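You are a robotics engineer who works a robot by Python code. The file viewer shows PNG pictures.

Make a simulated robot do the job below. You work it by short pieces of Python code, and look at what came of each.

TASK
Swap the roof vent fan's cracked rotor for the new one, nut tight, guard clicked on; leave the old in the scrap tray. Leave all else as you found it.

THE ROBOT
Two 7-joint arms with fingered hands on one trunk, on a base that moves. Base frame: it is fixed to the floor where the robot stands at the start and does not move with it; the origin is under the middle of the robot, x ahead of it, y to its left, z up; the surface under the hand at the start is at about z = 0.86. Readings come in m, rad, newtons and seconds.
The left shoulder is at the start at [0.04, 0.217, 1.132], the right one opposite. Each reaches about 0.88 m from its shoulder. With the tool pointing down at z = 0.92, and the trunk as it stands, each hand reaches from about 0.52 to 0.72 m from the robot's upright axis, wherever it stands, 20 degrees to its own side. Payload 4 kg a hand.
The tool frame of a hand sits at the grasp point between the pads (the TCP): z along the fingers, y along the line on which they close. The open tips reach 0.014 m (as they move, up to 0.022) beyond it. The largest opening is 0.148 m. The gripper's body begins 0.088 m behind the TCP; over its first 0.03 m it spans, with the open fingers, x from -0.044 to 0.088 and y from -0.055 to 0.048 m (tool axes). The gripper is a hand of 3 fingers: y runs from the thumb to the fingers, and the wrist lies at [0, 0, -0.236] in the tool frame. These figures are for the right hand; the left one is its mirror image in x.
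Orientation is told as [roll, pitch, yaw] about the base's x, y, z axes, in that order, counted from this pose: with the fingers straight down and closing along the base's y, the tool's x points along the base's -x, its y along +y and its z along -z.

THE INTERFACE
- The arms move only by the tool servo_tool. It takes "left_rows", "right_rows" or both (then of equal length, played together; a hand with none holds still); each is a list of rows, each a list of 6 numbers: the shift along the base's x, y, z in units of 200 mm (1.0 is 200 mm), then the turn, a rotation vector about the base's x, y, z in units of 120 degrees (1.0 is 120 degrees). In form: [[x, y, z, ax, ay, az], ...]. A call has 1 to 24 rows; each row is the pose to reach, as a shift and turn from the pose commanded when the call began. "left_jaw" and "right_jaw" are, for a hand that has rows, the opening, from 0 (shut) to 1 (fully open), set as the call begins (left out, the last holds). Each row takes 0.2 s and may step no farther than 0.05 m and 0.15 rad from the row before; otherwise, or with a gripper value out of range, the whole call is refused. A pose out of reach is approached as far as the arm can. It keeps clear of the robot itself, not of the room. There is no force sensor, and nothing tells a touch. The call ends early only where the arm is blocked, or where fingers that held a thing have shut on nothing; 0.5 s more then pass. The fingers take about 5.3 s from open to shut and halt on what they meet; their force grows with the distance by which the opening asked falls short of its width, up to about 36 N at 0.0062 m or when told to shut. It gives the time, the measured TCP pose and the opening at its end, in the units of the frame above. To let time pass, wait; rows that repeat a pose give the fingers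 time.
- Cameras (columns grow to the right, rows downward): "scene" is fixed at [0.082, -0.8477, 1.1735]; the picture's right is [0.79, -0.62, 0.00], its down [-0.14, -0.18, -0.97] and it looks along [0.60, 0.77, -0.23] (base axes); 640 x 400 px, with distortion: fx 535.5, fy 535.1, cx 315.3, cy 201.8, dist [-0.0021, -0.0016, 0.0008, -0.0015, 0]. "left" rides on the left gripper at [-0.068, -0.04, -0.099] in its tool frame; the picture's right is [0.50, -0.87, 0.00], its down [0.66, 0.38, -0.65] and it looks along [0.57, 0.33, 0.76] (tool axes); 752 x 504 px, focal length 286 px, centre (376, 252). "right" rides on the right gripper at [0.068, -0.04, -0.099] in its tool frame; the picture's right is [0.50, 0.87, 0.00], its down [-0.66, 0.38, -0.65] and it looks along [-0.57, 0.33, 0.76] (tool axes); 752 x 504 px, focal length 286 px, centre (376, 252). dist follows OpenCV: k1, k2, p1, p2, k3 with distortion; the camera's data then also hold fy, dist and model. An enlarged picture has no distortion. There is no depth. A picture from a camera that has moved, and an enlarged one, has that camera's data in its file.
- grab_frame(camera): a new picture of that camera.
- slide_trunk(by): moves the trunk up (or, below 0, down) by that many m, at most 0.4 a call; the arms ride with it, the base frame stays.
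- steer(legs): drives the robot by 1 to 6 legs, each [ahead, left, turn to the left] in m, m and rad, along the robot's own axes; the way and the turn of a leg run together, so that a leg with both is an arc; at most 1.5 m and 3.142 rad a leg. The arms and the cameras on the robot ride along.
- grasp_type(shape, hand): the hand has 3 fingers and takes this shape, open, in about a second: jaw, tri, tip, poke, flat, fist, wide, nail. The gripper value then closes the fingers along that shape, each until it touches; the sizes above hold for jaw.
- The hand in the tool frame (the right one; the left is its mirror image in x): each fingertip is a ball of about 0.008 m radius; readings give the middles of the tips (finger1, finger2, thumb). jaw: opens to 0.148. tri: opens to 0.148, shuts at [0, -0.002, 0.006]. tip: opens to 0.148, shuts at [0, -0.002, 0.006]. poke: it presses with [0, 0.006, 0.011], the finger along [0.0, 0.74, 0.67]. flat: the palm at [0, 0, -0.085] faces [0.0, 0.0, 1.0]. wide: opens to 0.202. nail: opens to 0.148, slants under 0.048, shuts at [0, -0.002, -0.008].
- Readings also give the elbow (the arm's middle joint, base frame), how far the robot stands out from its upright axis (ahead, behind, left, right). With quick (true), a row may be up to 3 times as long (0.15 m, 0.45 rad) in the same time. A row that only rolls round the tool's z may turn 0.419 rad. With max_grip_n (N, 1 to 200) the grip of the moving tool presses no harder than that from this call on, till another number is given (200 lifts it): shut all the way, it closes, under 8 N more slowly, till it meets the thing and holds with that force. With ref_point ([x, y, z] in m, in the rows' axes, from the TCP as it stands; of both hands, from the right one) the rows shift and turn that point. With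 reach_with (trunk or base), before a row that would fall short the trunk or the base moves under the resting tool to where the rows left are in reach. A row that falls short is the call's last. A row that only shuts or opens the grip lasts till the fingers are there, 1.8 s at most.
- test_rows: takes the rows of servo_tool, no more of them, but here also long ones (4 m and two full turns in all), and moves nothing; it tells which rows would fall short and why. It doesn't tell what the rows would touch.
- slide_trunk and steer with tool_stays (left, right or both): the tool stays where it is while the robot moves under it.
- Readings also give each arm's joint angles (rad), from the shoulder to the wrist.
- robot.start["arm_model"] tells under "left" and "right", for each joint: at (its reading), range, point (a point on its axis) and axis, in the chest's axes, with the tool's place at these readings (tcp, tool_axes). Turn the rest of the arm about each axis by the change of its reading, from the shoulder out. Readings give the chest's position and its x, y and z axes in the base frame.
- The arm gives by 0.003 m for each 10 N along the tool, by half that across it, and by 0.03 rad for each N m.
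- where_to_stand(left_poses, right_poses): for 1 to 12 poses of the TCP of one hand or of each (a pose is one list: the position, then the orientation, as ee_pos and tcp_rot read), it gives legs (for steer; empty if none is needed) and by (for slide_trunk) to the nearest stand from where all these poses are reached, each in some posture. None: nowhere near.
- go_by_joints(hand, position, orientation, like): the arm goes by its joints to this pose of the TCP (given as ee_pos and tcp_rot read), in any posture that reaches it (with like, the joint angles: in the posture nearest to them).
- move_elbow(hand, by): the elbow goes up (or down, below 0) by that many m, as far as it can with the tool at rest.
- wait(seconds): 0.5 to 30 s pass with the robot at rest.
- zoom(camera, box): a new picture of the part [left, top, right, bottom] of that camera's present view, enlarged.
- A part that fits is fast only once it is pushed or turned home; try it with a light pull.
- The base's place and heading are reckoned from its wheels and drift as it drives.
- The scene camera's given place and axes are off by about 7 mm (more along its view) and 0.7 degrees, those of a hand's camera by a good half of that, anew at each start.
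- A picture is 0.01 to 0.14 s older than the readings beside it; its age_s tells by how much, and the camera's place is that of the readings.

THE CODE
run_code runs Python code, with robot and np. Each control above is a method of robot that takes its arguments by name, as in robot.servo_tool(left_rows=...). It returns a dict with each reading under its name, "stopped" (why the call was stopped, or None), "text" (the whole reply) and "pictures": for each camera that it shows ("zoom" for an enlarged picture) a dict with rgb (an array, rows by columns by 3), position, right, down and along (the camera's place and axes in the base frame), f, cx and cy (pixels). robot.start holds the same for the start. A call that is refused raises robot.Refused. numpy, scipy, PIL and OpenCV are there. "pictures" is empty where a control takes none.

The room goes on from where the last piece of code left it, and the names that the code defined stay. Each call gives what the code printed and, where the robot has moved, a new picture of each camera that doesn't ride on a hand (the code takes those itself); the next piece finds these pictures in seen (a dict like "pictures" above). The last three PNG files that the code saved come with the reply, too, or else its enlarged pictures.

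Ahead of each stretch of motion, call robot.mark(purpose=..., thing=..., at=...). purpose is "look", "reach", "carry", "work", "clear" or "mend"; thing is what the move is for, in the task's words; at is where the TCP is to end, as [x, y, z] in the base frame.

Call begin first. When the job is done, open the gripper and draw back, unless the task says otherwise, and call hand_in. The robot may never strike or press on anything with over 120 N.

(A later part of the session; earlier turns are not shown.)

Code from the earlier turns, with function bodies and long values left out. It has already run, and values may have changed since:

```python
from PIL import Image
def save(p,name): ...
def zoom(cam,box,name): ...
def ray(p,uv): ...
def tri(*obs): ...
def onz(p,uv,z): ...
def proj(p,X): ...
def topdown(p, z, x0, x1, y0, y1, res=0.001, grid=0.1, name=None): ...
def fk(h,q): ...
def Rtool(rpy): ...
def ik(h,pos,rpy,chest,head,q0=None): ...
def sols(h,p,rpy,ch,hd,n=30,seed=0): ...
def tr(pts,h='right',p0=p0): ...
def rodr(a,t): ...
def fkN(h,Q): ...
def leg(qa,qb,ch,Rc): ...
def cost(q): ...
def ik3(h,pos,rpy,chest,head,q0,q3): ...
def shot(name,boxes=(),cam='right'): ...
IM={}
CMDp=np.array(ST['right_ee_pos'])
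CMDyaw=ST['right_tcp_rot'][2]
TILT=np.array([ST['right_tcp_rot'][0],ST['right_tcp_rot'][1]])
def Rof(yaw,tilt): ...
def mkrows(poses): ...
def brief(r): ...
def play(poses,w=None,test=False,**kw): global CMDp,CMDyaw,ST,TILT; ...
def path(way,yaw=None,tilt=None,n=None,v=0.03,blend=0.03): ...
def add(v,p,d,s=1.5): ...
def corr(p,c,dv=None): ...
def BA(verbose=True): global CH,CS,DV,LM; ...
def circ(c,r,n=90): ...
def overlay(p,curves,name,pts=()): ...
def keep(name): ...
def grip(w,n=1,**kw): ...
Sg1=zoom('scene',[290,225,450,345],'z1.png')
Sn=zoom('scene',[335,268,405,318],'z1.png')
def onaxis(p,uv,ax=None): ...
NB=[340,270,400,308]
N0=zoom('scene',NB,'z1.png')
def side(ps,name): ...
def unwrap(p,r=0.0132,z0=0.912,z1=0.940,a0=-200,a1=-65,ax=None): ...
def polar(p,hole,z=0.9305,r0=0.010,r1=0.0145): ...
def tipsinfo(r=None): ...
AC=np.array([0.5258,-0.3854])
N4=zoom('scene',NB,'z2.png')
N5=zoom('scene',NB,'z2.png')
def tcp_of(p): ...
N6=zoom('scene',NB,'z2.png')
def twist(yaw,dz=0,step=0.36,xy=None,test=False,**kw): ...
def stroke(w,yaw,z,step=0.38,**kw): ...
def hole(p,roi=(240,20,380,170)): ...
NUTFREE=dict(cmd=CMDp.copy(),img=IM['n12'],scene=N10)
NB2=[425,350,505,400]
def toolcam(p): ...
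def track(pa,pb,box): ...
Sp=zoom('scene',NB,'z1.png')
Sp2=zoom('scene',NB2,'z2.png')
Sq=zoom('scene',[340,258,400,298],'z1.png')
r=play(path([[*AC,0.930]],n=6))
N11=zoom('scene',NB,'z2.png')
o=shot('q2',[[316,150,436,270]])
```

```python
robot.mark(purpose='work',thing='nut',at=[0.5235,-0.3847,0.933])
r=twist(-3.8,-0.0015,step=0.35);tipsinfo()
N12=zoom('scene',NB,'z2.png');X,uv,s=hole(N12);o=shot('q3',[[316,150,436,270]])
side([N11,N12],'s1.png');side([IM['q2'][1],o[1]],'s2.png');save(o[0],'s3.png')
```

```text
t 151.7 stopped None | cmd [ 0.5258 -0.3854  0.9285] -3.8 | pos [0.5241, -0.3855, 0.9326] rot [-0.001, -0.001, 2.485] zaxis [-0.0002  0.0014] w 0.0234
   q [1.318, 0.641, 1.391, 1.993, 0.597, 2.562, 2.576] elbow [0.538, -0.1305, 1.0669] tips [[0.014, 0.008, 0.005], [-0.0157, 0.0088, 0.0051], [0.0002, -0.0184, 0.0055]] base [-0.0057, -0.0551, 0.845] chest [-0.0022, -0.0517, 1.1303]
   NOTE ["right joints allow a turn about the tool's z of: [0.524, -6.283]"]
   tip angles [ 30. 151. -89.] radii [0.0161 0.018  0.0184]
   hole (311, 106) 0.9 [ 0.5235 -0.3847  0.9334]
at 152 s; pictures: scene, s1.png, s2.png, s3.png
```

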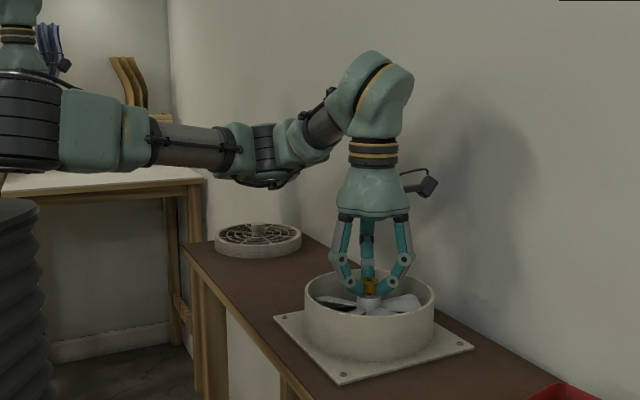

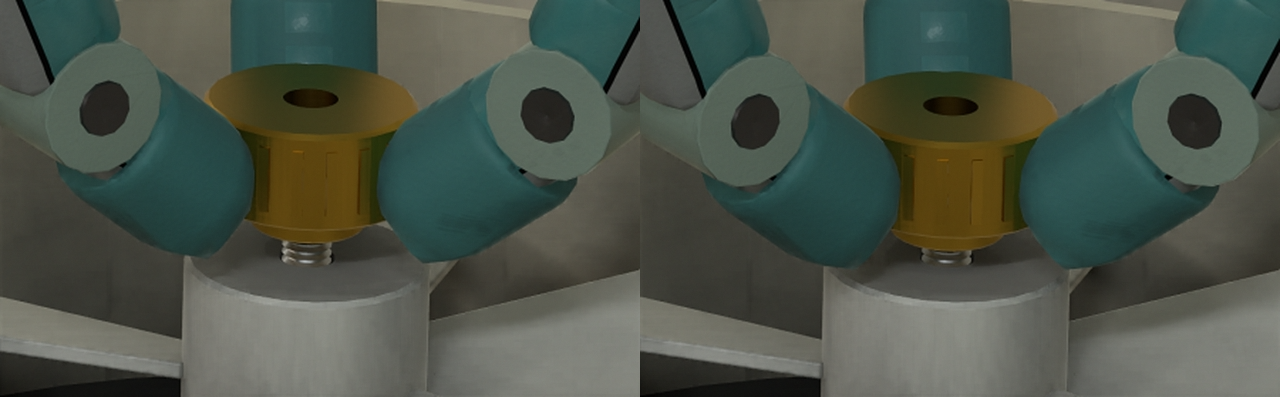

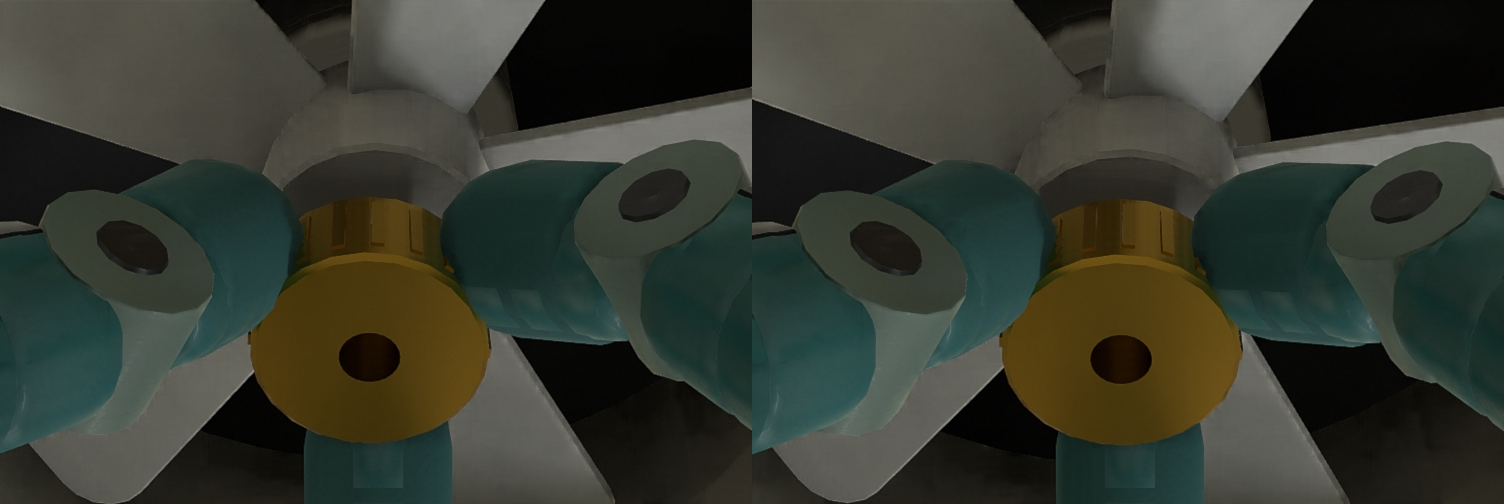

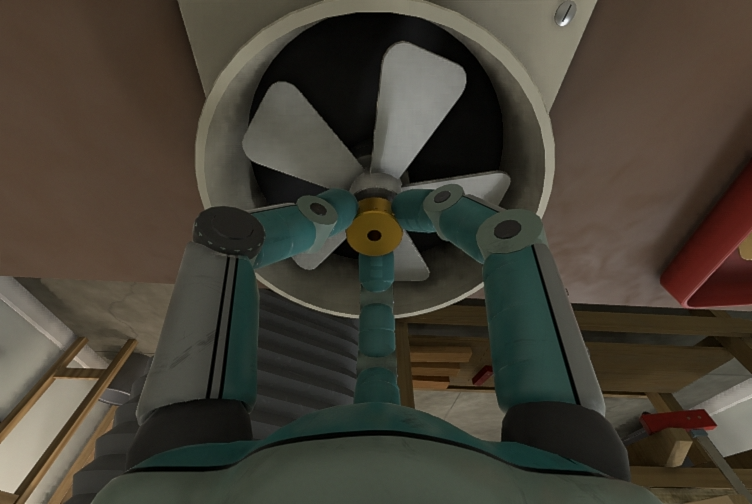

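```python
def mkrows(poses):
    return [[float(v) for v in np.r_[(np.array(p)-CMDp)/0.2,0,0,(yaw-CMDyaw)/np.radians(120)]] for p,yaw,tilt in poses]
zn=0.9334
for it in range(2):
    robot.mark(purpose='work',thing='nut',at=[0.5235,-0.3847,round(zn-0.001,4)])
    r=stroke(0.036,2.85,zn-0.0024)
    if r['stopped']: break
    N9=zoom('scene',NB,'z1.png');X,uv,s=hole(N9)
    if s>0.7 and (abs(X[2]-zn)>0.0004 or abs(uv[0]-311)>3): break
    r=stroke(0,-3.8,zn-0.0038,max_grip_n=15);tipsinfo()
    N10=zoom('scene',NB,'z2.png');X,uv,s=hole(N10);o=shot('q4',[[316,150,436,270]])
    rise=X[2]-zn;zn=float(X[2]);print('rise',rise)
    if r['stopped'] or abs(rise+0.00105)>0.0003 or abs(uv[0]-311)>2: break
```

```text
t 157.0 stopped None | cmd [ 0.5258 -0.3854  0.931 ] 2.85 | pos [0.5238, -0.3864, 0.9323] rot [0.004, -0.007, 2.853] zaxis [-0.0078 -0.0018] w 0.0348
   q [2.82, 0.623, 1.735, 1.986, 0.276, 0.63, -2.416] elbow [0.4181, -0.2563, 1.3951] tips [[0.0233, 0.0135, 0.0067], [-0.0238, 0.0131, 0.0059], [-0.0003, -0.0264, 0.0058]] base [-0.0056, -0.0551, 0.845] chest [-0.0024, -0.0517, 1.1302]
   NOTE ["right joints allow a turn about the tool's z of: [6.283, -0.873]"]
   hole (311, 106) 0.89 [ 0.5235 -0.3847  0.9334]
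t 162.3 stopped None | cmd [ 0.5258 -0.3854  0.9296] -3.8 | pos [0.5246, -0.3836, 0.9308] rot [0.002, -0.003, 2.481] zaxis [-0.0036  0.0003] w 0.0201
   q [1.283, 0.642, 1.388, 1.993, 0.55, 2.637, 2.52] elbow [0.5372, -0.1319, 1.0589] tips [[0.0156, 0.0082, 0.0049], [-0.0164, 0.0084, 0.0059], [-0.0002, -0.0182, 0.0066]] base [-0.0056, -0.0551, 0.845] chest [-0.0031, -0.0494, 1.1311]
   NOTE ["right joints allow a turn about the tool's z of: [0.524, -6.283]"]
   tip angles [ 28. 153. -91.] radii [0.0176 0.0184 0.0182]
   hole (311, 114) 0.92 [ 0.5235 -0.3847  0.9324]
rise -0.0009985093775660703
t 167.6 stopped None | cmd [ 0.5258 -0.3854  0.93  ] 2.85 | pos [0.5246, -0.3837, 0.931] rot [-0.001, 0.001, 2.852] zaxis [0.0012 0.0007] w 0.0347
   q [2.822, 0.625, 1.733, 1.993, 0.3, 0.616, -2.435] elbow [0.4183, -0.2552, 1.3979] tips [[0.0213, 0.0121, 0.0062], [-0.0228, 0.0127, 0.0059], [0.0003, -0.0261, 0.0062]] base [-0.0056, -0.0551, 0.845] chest [-0.0043, -0.0504, 1.1303]
   NOTE ["right joints allow a turn about the tool's z of: [6.283, -0.873]"]
   hole (311, 114) 0.86 [ 0.5235 -0.3847  0.9324]
t 172.9 stopped None | cmd [ 0.5258 -0.3854  0.9286] -3.8 | pos [0.5235, -0.3857, 0.93] rot [-0.001, -0.004, 2.486] zaxis [-0.0026  0.0032] w 0.0214
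   q [1.286, 0.644, 1.389, 1.99, 0.55, 2.635, 2.517] elbow [0.5362, -0.1311, 1.0631] tips [[0.0144, 0.0087, 0.0049], [-0.0144, 0.0103, 0.0055], [0.0003, -0.0185, 0.0058]] base [-0.0056, -0.0551, 0.845] chest [-0.0017, -0.0506, 1.1311]
   NOTE ["right joints allow a turn about the tool's z of: [0.524, -6.283]"]
   tip angles [ 31. 144. -89.] radii [0.0168 0.0177 0.0185]
   hole (311, 122) 0.89 [ 0.5236 -0.3848  0.9314]
rise -0.001023772381297361
at 173 s; pictures: scene, z2.png, q4_0.png, q4_1.png
```

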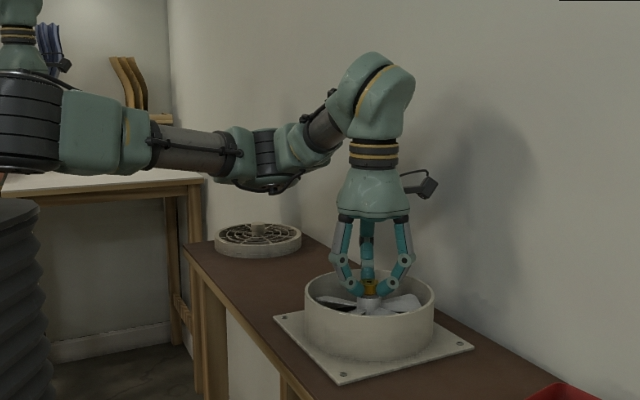

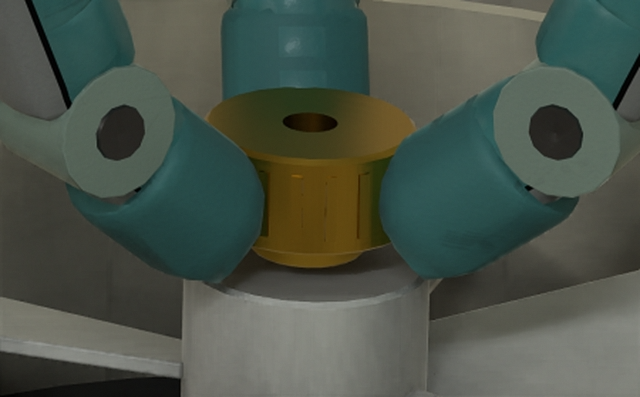

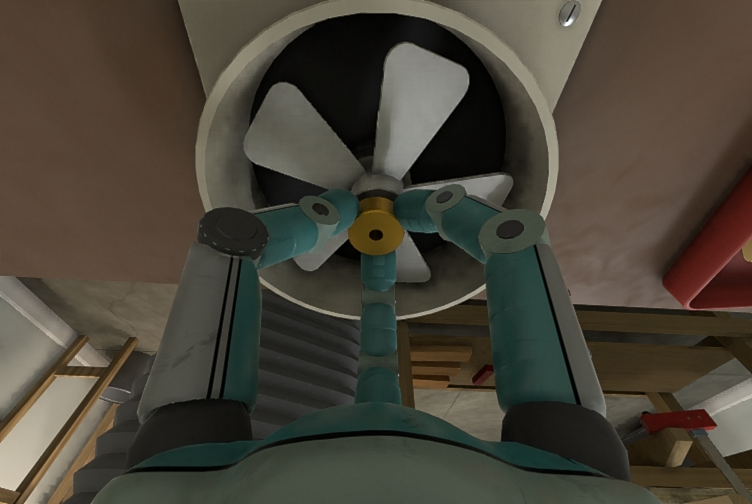

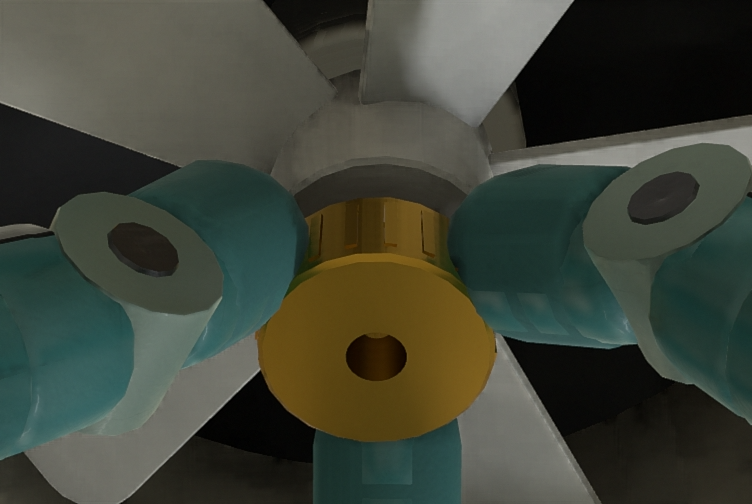

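```python
robot.mark(purpose='work',thing='nut',at=[0.5235,-0.3847,0.93])
r=stroke(0.036,2.85,0.9288)
N9=zoom('scene',NB,'z1.png');X,uv,s=hole(N9);o=shot('q5',[[316,150,436,270]])
r=stroke(0,-3.2,0.9275,max_grip_n=15);tipsinfo()
N13=zoom('scene',NB,'z2.png');X,uv,s=hole(N13);o=shot('q6',[[316,150,436,270]])
side([N9,N13],'s1.png');side([IM['q5'][1],o[1]],'s2.png')
Image.fromarray(np.vstack([unwrap(corr(p,CS)) for p in (Sn,N9,N13)])).save('s3.png')
```

```text
t 178.2 stopped None | cmd [ 0.5258 -0.3854  0.9288] 2.85 | pos [0.5236, -0.3859, 0.9299] rot [-0.005, -0.006, 2.851] zaxis [-0.0043  0.0065] w 0.0359
   q [2.819, 0.627, 1.73, 1.984, 0.298, 0.634, -2.443] elbow [0.418, -0.2539, 1.3951] tips [[0.0218, 0.0131, 0.0063], [-0.0223, 0.0126, 0.0064], [-0.0001, -0.0246, 0.0059]] base [-0.0056, -0.0551, 0.845] chest [-0.0045, -0.0506, 1.1294]
   NOTE ["right joints allow a turn about the tool's z of: [6.283, -0.873]"]
   hole (311, 123) 0.88 [ 0.5236 -0.3848  0.9312]
t 183.1 stopped None | cmd [ 0.5258 -0.3854  0.9275] -3.2 | pos [0.5247, -0.3843, 0.929] rot [-0.003, -0.008, 3.084] zaxis [-0.0078  0.0035] w 0.0211
   q [1.395, 0.627, 1.407, 1.988, 0.686, 2.395, 2.103] elbow [0.5403, -0.1208, 1.0868] tips [[0.0163, 0.0038, 0.0029], [-0.0119, 0.0148, 0.0051], [0.0, -0.0174, 0.0053]] base [-0.0056, -0.0551, 0.845] chest [-0.0037, -0.0501, 1.1288]
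   NOTE ["right joints allow a turn about the tool's z of: [1.222, -6.283]"]
   tip angles [ 13. 129. -90.] radii [0.0167 0.019  0.0174]
   hole (318, 114) 0.59 [ 0.5241 -0.3853  0.9324]
at 183 s; pictures: scene, s1.png, s2.png, s3.png
```

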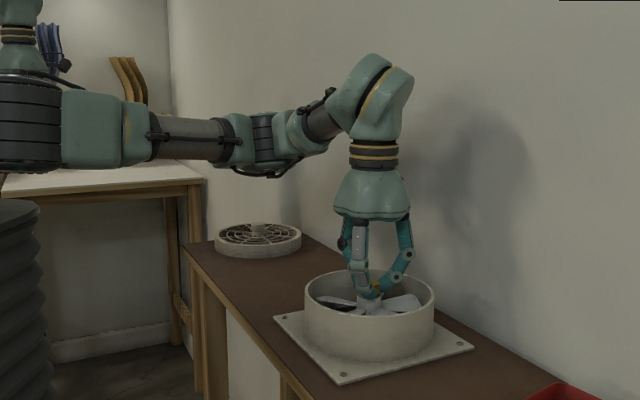

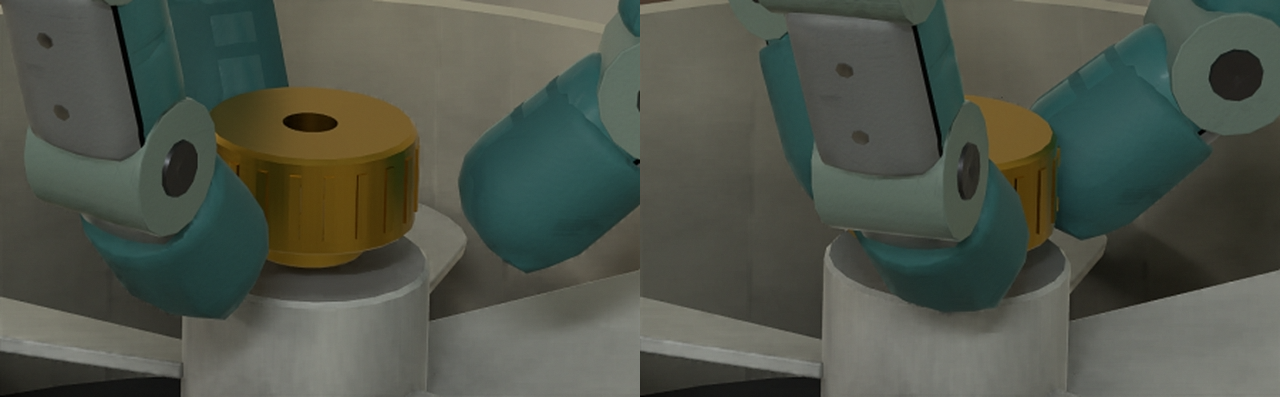

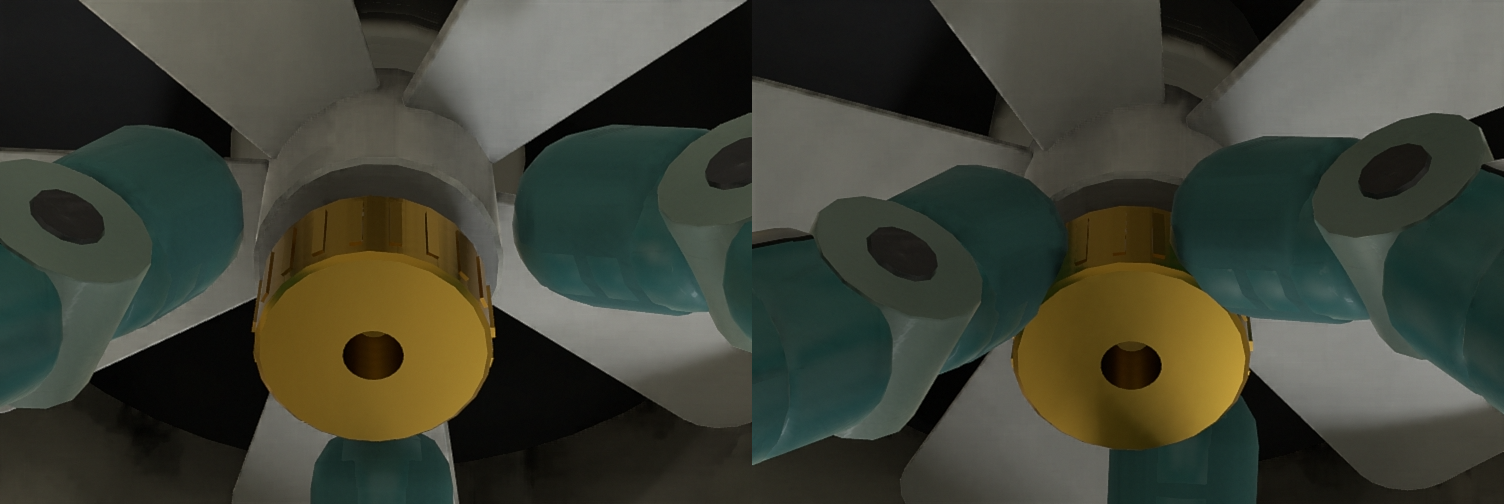

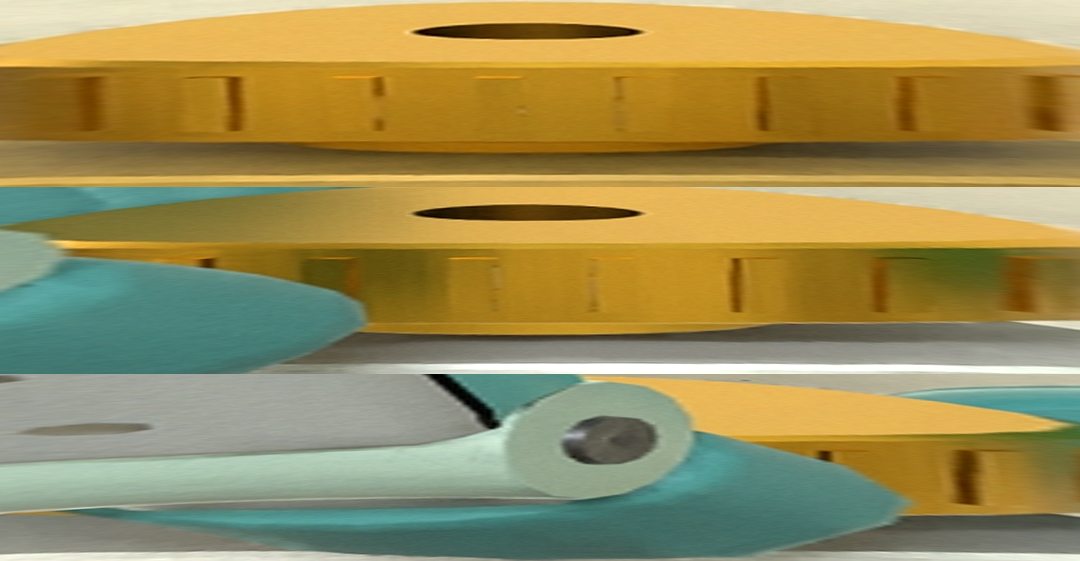

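```python
robot.mark(purpose='work',thing='nut',at=[0.5235,-0.3847,0.93])
r=stroke(0.036,-0.95,0.9278)
N14=zoom('scene',NB,'z1.png');o=shot('q7',[[316,150,436,270]])
r=grip(0,max_grip_n=17);tipsinfo()
y0=CMDyaw
r=play([(CMDp,y0-0.38*(i+1),TILT) for i in range(2)]);tipsinfo()
N15=zoom('scene',NB,'z2.png');X,uv,s=hole(N15);o=shot('q8',[[316,150,436,270]])
side([N14,N15],'s1.png');side([IM['q7'][1],o[1]],'s2.png')
Image.fromarray(np.vstack([unwrap(corr(p,CS)) for p in (Sn,N13,N14,N15)])).save('s3.png')
```

```text
t 186.0 stopped None | cmd [ 0.5258 -0.3854  0.9278] -0.95 | pos [0.5229, -0.3851, 0.9286] rot [0.004, -0.001, -0.947] zaxis [0.0038 0.0015] w 0.0362
   q [1.836, 0.585, 1.508, 1.998, 0.899, 1.686, 0.271] elbow [0.5323, -0.1111, 1.209] tips [[0.0222, 0.0129, 0.0063], [-0.0221, 0.0132, 0.0063], [-0.0001, -0.0268, 0.0056]] base [-0.0056, -0.0551, 0.845] chest [-0.0037, -0.0497, 1.1305]
   NOTE ["right joints allow a turn about the tool's z of: [3.491, -4.712]"]
t 187.3 stopped None | cmd [ 0.5258 -0.3854  0.9278] -0.95 | pos [0.5245, -0.385, 0.9287] rot [0.002, -0.003, -0.95] zaxis [ 0.0034 -0.0013] w 0.0227
   q [1.834, 0.585, 1.508, 2.0, 0.901, 1.686, 0.271] elbow [0.5314, -0.1102, 1.2097] tips [[0.0155, 0.0098, 0.0049], [-0.0151, 0.0095, 0.0049], [-0.0001, -0.0168, 0.0058]] base [-0.0056, -0.0551, 0.845] chest [-0.0032, -0.0501, 1.1305]
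   NOTE ["right joints allow a turn about the tool's z of: [3.491, -4.712]"]
   tip angles [ 32. 148. -90.] radii [0.0183 0.0178 0.0168]
t 188.4 stopped None | cmd [ 0.5258 -0.3854  0.9278] -1.71 | pos [0.5225, -0.3857, 0.929] rot [-0.005, -0.004, -1.708] zaxis [-0.0055 -0.0033] w 0.0219
   q [1.676, 0.593, 1.475, 1.993, 0.862, 1.904, 0.916] elbow [0.5399, -0.1088, 1.1625] tips [[0.0177, 0.0033, 0.0037], [-0.0127, 0.0101, 0.0049], [-0.0001, -0.0168, 0.0058]] base [-0.0056, -0.0551, 0.845] chest [-0.0039, -0.0501, 1.1302]
   NOTE ["right joints allow a turn about the tool's z of: [2.618, -5.411]"]
   tip angles [ 11. 142. -90.] radii [0.018  0.0162 0.0168]
   hole (310, 129) 0.98 [ 0.5235 -0.3847  0.9305]
at 188 s; pictures: scene, s1.png, s2.png, s3.png
```

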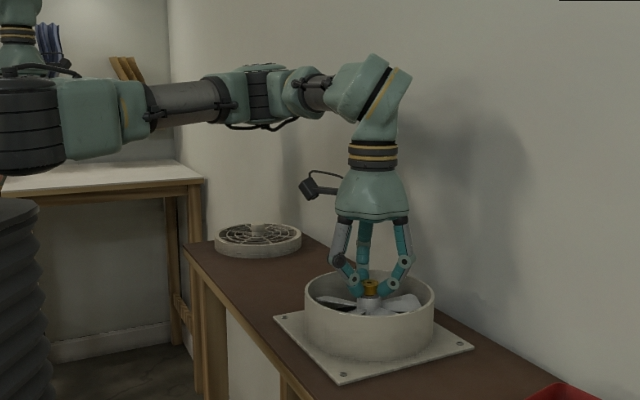

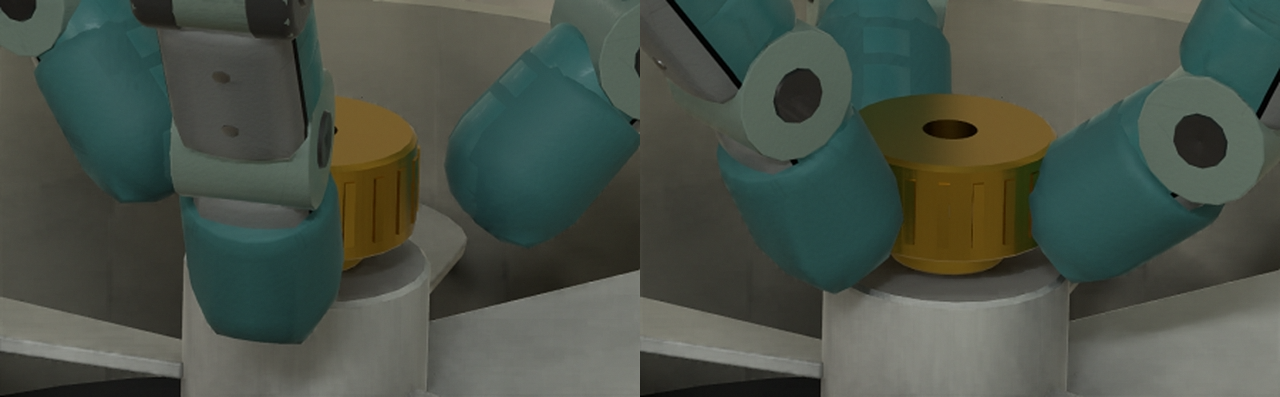

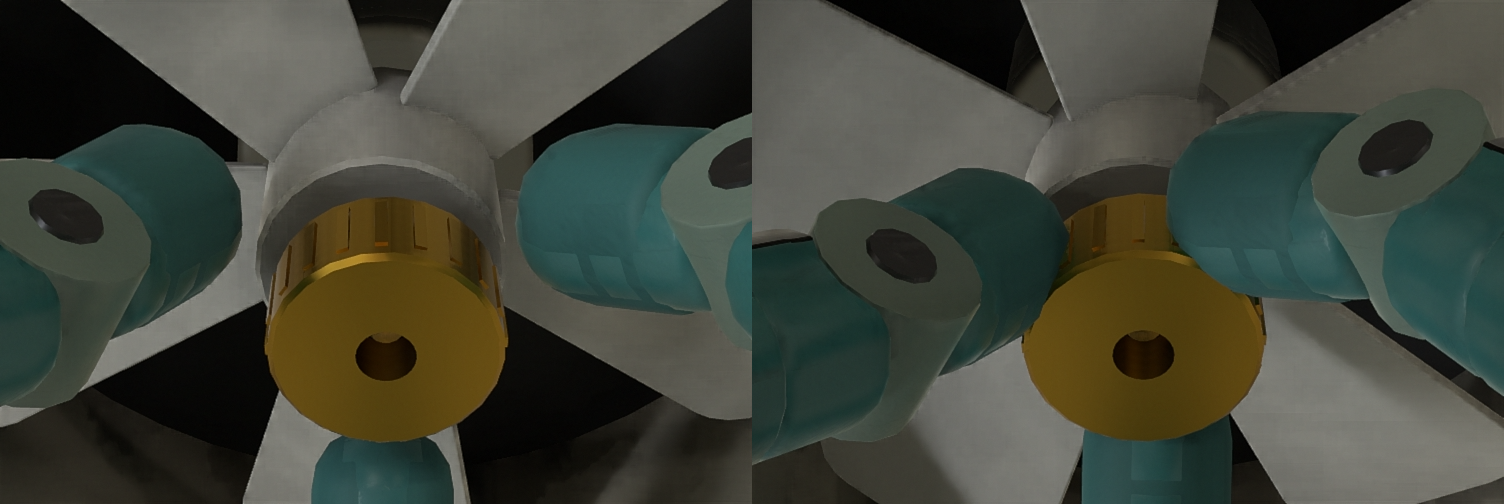

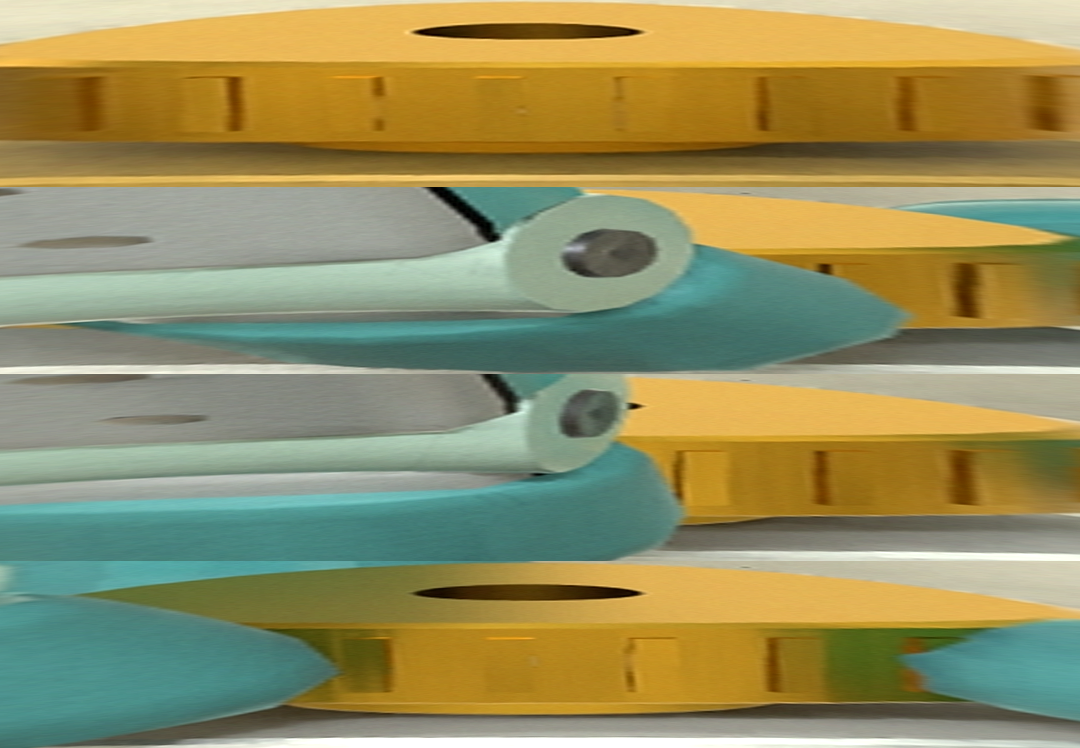

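```python
from scipy.ndimage import gaussian_filter
def holefit(p):
    im=gaussian_filter(np.asarray(p['rgb']).astype(float)[...,0],0.7);out=[]
    for x in range(290,331):
        col=im[108:150,x];g=np.diff(col)
        i=np.argmin(g[:22]);j=22+np.argmax(g[22:])
        def cen(k,s):
            w=np.clip(s*g[k-2:k+3],0,None);return (w*np.arange(k-2,k+3)).sum()/w.sum()
        out.append((cen(i,-1)+108.5,cen(j,1)+108.5))
    return np.mean(out,0).round(2),np.mean(out).round(2)
for n,p in [('N0',N0),('N4',N4),('N5',N5),('N6',N6),('N15',N15)]: print(n,holefit(p))
for i in range(3): print('now',holefit(robot.zoom(camera='scene',box=NB)['pictures']['zoom']))
Image.fromarray(np.vstack([polar(corr(IM['q7'][1],CH),(386,357)),polar(corr(IM['q8'][1],CH),(391.5,355))])).save('s1.png')
```

```text
N0 (array([120.39, 137.85]), np.float64(129.12))
N4 (array([120.37, 137.75]), np.float64(129.06))
N5 (array([119.75, 137.85]), np.float64(128.8))
N6 (array([120.  , 137.36]), np.float64(128.68))
N15 (array([120.28, 137.65]), np.float64(128.97))
now (array([120.28, 137.66]), np.float64(128.97))
now (array([120.28, 137.64]), np.float64(128.96))
now (array([120.28, 137.65]), np.float64(128.97))
[ 0.524  -0.3852  0.9305]
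[ 0.5226 -0.3855  0.9305]
at 188 s; pictures: s1.png
```

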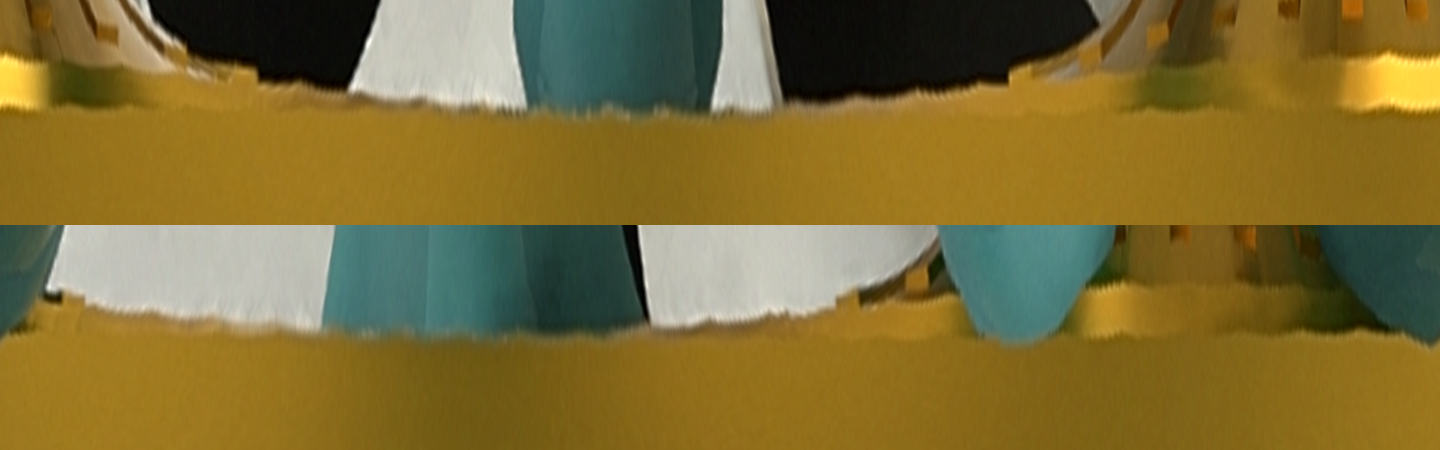

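```python
robot.mark(purpose='work',thing='nut',at=[0.5235,-0.3847,0.93])
r=stroke(0.036,1.0,0.9278)
N16=zoom('scene',NB,'z1.png');o=shot('q9',[[316,150,436,270]])
r=grip(0,max_grip_n=17);tipsinfo()
y0=CMDyaw
r=play([(CMDp,y0-0.36*(i+1),TILT) for i in range(2)]);tipsinfo()
N17=zoom('scene',NB,'z2.png');X,uv,s=hole(N17);o=shot('q10',[[316,150,436,270]]);print(holefit(N16),holefit(N17))
side([N16,N17],'s1.png');side([IM['q9'][1],o[1]],'s2.png')
Image.fromarray(np.vstack([unwrap(corr(p,CS)) for p in (Sn,N15,N16,N17)])).save('s3.png')
```

```text
t 191.7 stopped None | cmd [ 0.5258 -0.3854  0.9278] 1.0 | pos [0.5249, -0.3868, 0.93] rot [0.003, -0.001, 0.998] zaxis [-0.002   0.0025] w 0.0374
   q [2.304, 0.583, 1.618, 1.991, 0.833, 1.096, -1.297] elbow [0.4933, -0.1584, 1.3225] tips [[0.0234, 0.0127, 0.006], [-0.0228, 0.0136, 0.0059], [-0.0004, -0.0262, 0.006]] base [-0.0056, -0.0551, 0.845] chest [-0.0038, -0.0499, 1.1301]
   NOTE ["right joints allow a turn about the tool's z of: [5.411, -2.618]"]
t 193.2 stopped None | cmd [ 0.5258 -0.3854  0.9278] 1.0 | pos [0.5247, -0.3866, 0.9296] rot [0.003, -0.001, 0.996] zaxis [-0.002   0.0025] w 0.0234
   q [2.304, 0.585, 1.618, 1.991, 0.834, 1.096, -1.297] elbow [0.4933, -0.1584, 1.3225] tips [[0.0155, 0.0084, 0.0048], [-0.0161, 0.0089, 0.0053], [0.0009, -0.0172, 0.0049]] base [-0.0056, -0.0551, 0.845] chest [-0.0036, -0.0499, 1.1301]
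   NOTE ["right joints allow a turn about the tool's z of: [5.411, -2.618]"]
   tip angles [ 28. 151. -87.] radii [0.0176 0.0184 0.0172]
t 194.3 stopped None | cmd [ 0.5258 -0.3854  0.9278] 0.28 | pos [0.5221, -0.3867, 0.9287] rot [-0.002, -0.001, 0.289] zaxis [ 0.0015 -0.0016] w 0.0224
   q [2.114, 0.578, 1.574, 1.998, 0.895, 1.318, -0.75] elbow [0.5133, -0.1318, 1.2786] tips [[0.0156, 0.0027, 0.0047], [-0.011, 0.0148, 0.0054], [0.0002, -0.0167, 0.0056]] base [-0.0056, -0.0551, 0.845] chest [-0.0038, -0.05, 1.1301]
   NOTE ["right joints allow a turn about the tool's z of: [4.712, -3.491]"]
   tip angles [ 10. 127. -89.] radii [0.0158 0.0184 0.0167]
   hole (310, 129) 0.98 [ 0.5235 -0.3847  0.9305]
(array([120.39, 137.73]), np.float64(129.06)) (array([120.34, 137.72]), np.float64(129.03))
at 194 s; pictures: scene, s1.png, s2.png, s3.png
```

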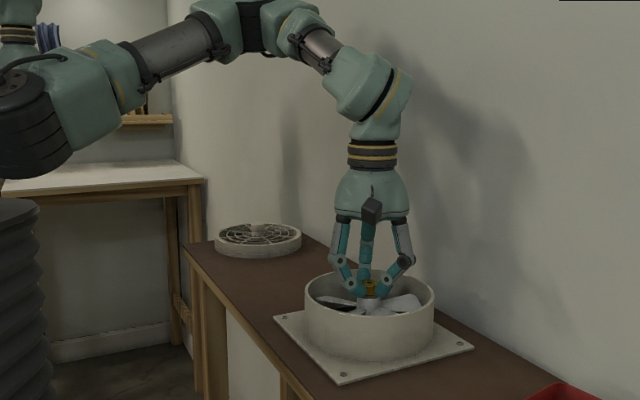

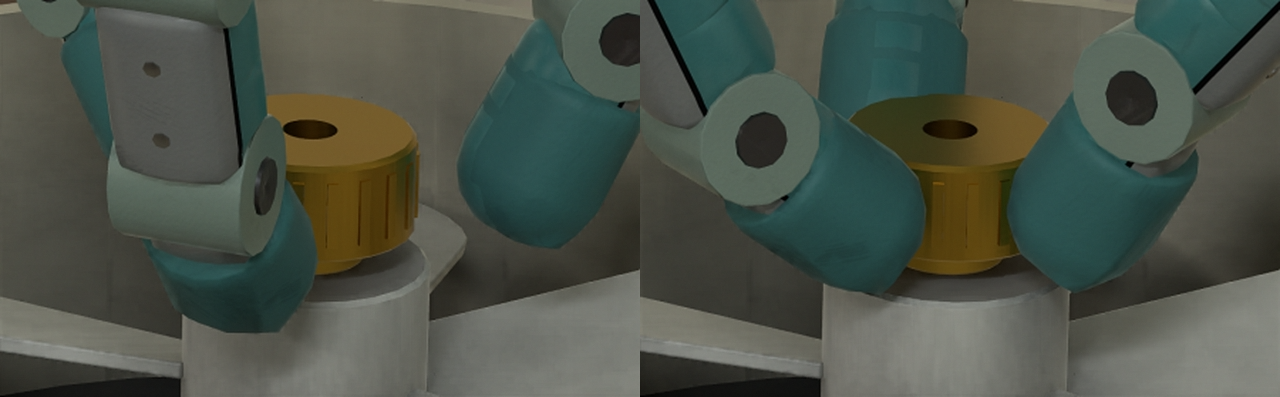

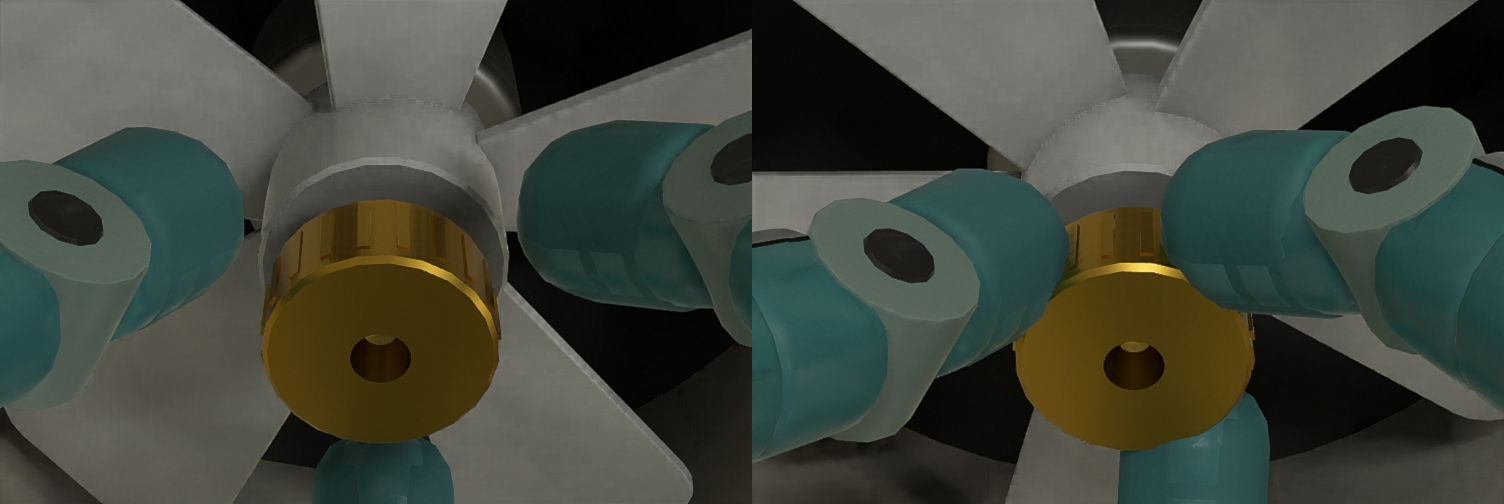

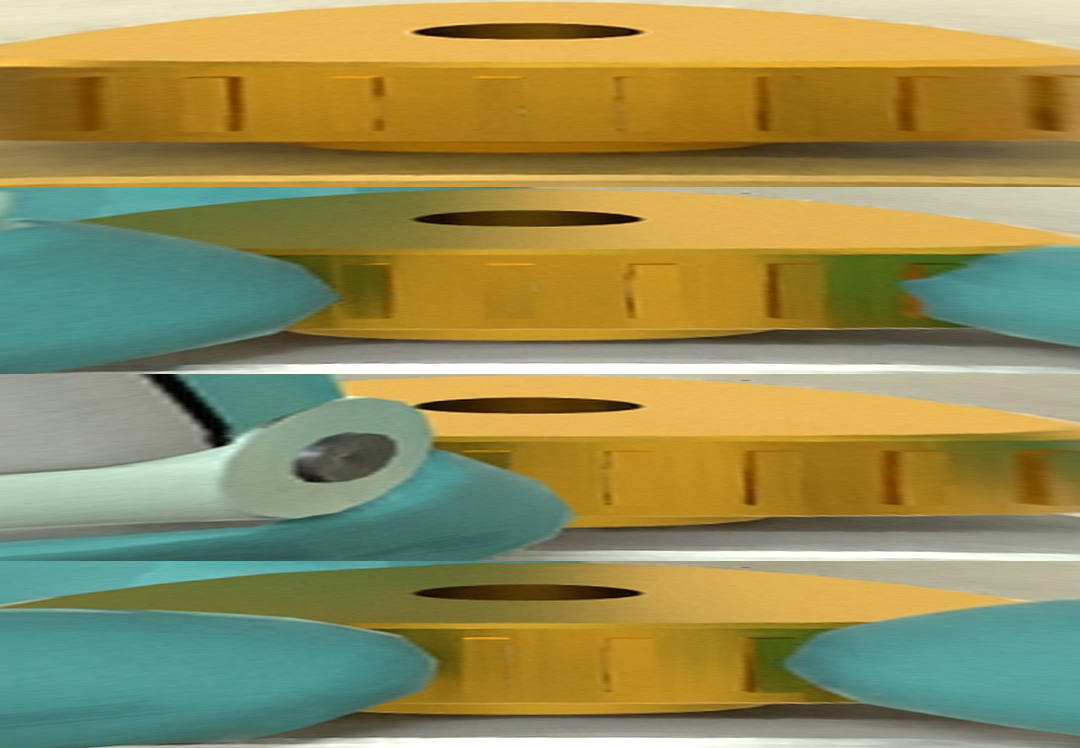

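```python
robot.mark(purpose='clear',thing='nut',at=[0.5235,-0.3847,0.93])
r=grip(0.042);tipsinfo()
robot.mark(purpose='reach',thing='guard',at=[0.621,0.040,0.903])
ps=path([[*AC,0.975],[0.6235,0.039,0.965],[0.6235,0.039,0.9005]],yaw=0.0,n=21,blend=0.03)
r=play(ps);tipsinfo()
N18=zoom('scene',NB,'z1.png');print(holefit(N18));Sx=zoom('scene',[190,200,330,290],'z2.png');o=shot('r',[[286,130,466,290]]);keep('r')
side([N18,Sx],'s1.png');side([IM['c'][1],o[1]],'s2.png')
Image.fromarray(np.vstack([unwrap(corr(p,CS)) for p in (N17,N18)])).save('s3.png')
```

```text
t 195.7 stopped None | cmd [ 0.5258 -0.3854  0.9278] 0.28 | pos [0.524, -0.3859, 0.9306] rot [-0.001, -0.001, 0.283] zaxis [ 0.0012 -0.0007] w 0.0411
   q [2.112, 0.578, 1.573, 1.995, 0.892, 1.321, -0.745] elbow [0.5133, -0.1318, 1.2786] tips [[0.0254, 0.0137, 0.006], [-0.0253, 0.0141, 0.0057], [-0.0001, -0.0288, 0.006]] base [-0.0056, -0.0551, 0.845] chest [-0.0037, -0.0498, 1.1301]
   NOTE ["right joints allow a turn about the tool's z of: [4.712, -3.491]"]
   tip angles [ 28. 151. -90.] radii [0.0289 0.029  0.0288]
t 200.5 stopped None | cmd [0.6235 0.039  0.9005] 0.0 | pos [0.6227, 0.0393, 0.9036] rot [-0.005, -0.001, 0.002] zaxis [ 0.001 -0.005] w 0.0411
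   q [1.637, -0.291, 1.632, 1.662, 0.93, 1.838, 0.461] elbow [0.3639, 0.1508, 1.1571] tips [[0.0254, 0.0137, 0.006], [-0.0253, 0.0141, 0.0057], [-0.0001, -0.0288, 0.006]] base [-0.0056, -0.0551, 0.845] chest [-0.0038, -0.049, 1.1316]
   NOTE ["right joints allow a turn about the tool's z of: [3.142, -4.189]"]
   tip angles [ 28. 151. -90.] radii [0.0289 0.029  0.0288]
(array([120.38, 137.76]), np.float64(129.07))
at 200 s; pictures: scene, s1.png, s2.png, s3.png
```

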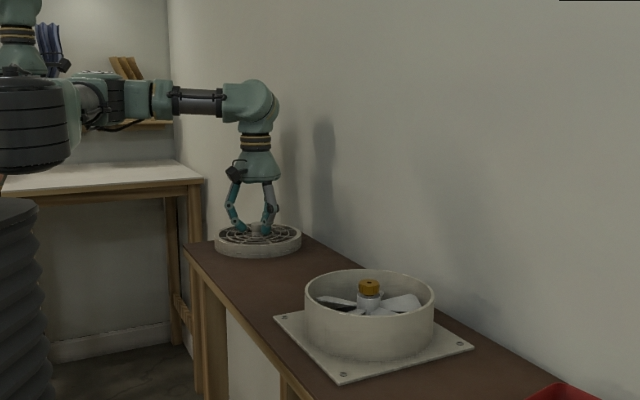

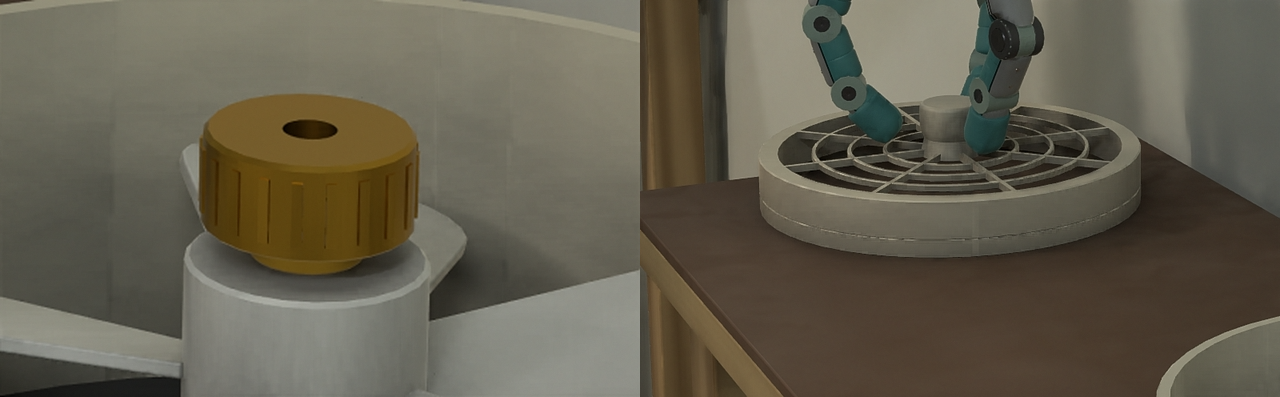

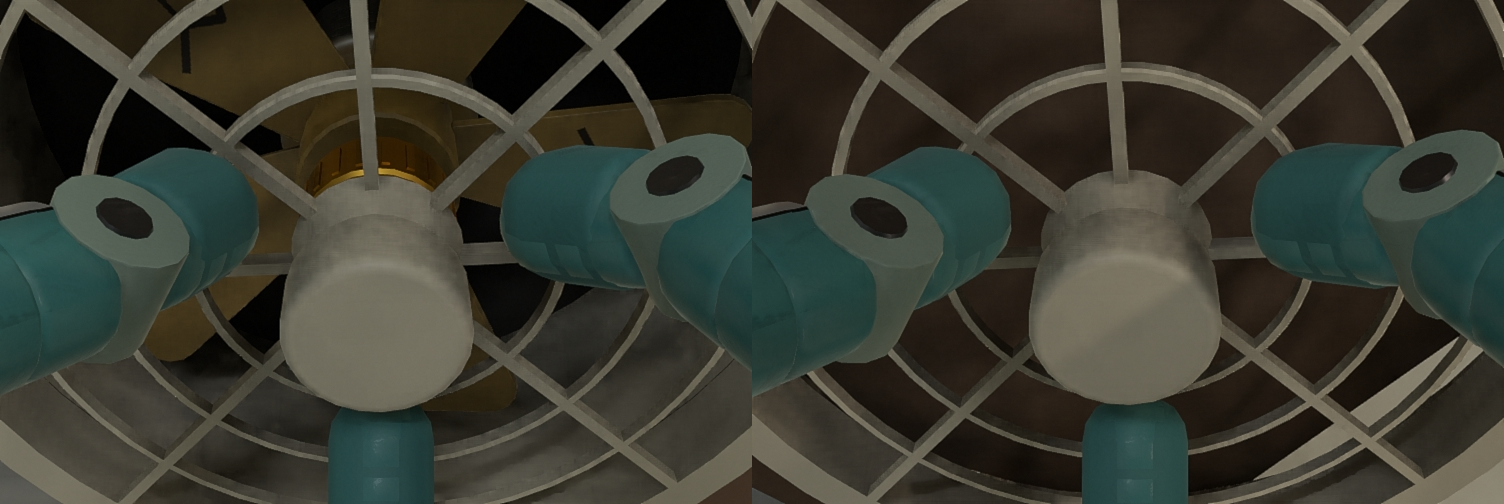

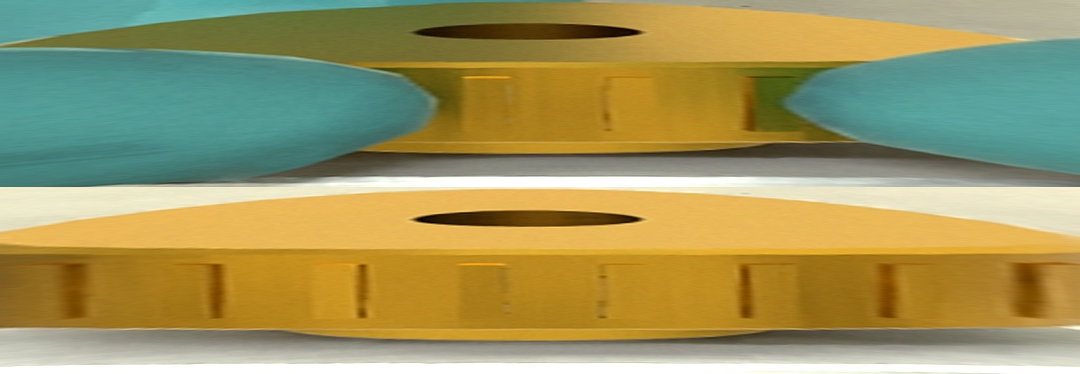

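```python
r=grip(0,max_grip_n=30);tipsinfo()
if 0.018<r['right_grip_width']<0.03:
    robot.mark(purpose='carry',thing='guard',at=[0.5235,-0.3847,0.954])
    r=play(path([[0.6235,0.039,0.965],[0.57,-0.19,0.998],[0.526,-0.385,0.998],[0.526,-0.385,0.966]],n=22));tipsinfo()
Sg2=zoom('scene',[290,225,450,345],'z1.png');o=shot('s',[[286,130,466,290]]);keep('s')
side([Sg1,Sg2],'s1.png');side([IM['g1'][0],o[0]],'s2.png');side([IM['g1'][1],o[1]],'s3.png')
```

```text
t 201.9 stopped None | cmd [0.6235 0.039  0.9005] 0.0 | pos [0.6227, 0.039, 0.9031] rot [-0.005, -0.001, 0.002] zaxis [ 0.001 -0.005] w 0.0235
   q [1.637, -0.291, 1.632, 1.662, 0.932, 1.838, 0.461] elbow [0.3639, 0.1508, 1.1571] tips [[0.0166, 0.0093, 0.0045], [-0.017, 0.0103, 0.0054], [0.0006, -0.0169, 0.0056]] base [-0.0056, -0.0551, 0.845] chest [-0.0037, -0.049, 1.1316]
   NOTE ["right joints allow a turn about the tool's z of: [3.142, -4.189]"]
   tip angles [ 29. 149. -88.] radii [0.019  0.0199 0.0169]
t 207.1 stopped None | cmd [ 0.526 -0.385  0.966] 0.0 | pos [0.5234, -0.3852, 0.9673] rot [-0.005, -0.001, 0.002] zaxis [ 0.001 -0.005] w 0.0238
   q [2.152, 0.532, 1.478, 1.979, 0.782, 1.403, -0.452] elbow [0.5038, -0.1236, 1.2983] tips [[0.0154, 0.0102, 0.0054], [-0.017, 0.0103, 0.0054], [-0.001, -0.0158, 0.0057]] base [-0.0056, -0.0551, 0.845] chest [-0.0029, -0.0504, 1.1319]
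   NOTE ["right joints allow a turn about the tool's z of: [4.363, -3.665]"]
   tip angles [ 34. 149. -94.] radii [0.0185 0.0199 0.0158]
at 207 s; pictures: scene, s1.png, s2.png, s3.png
```

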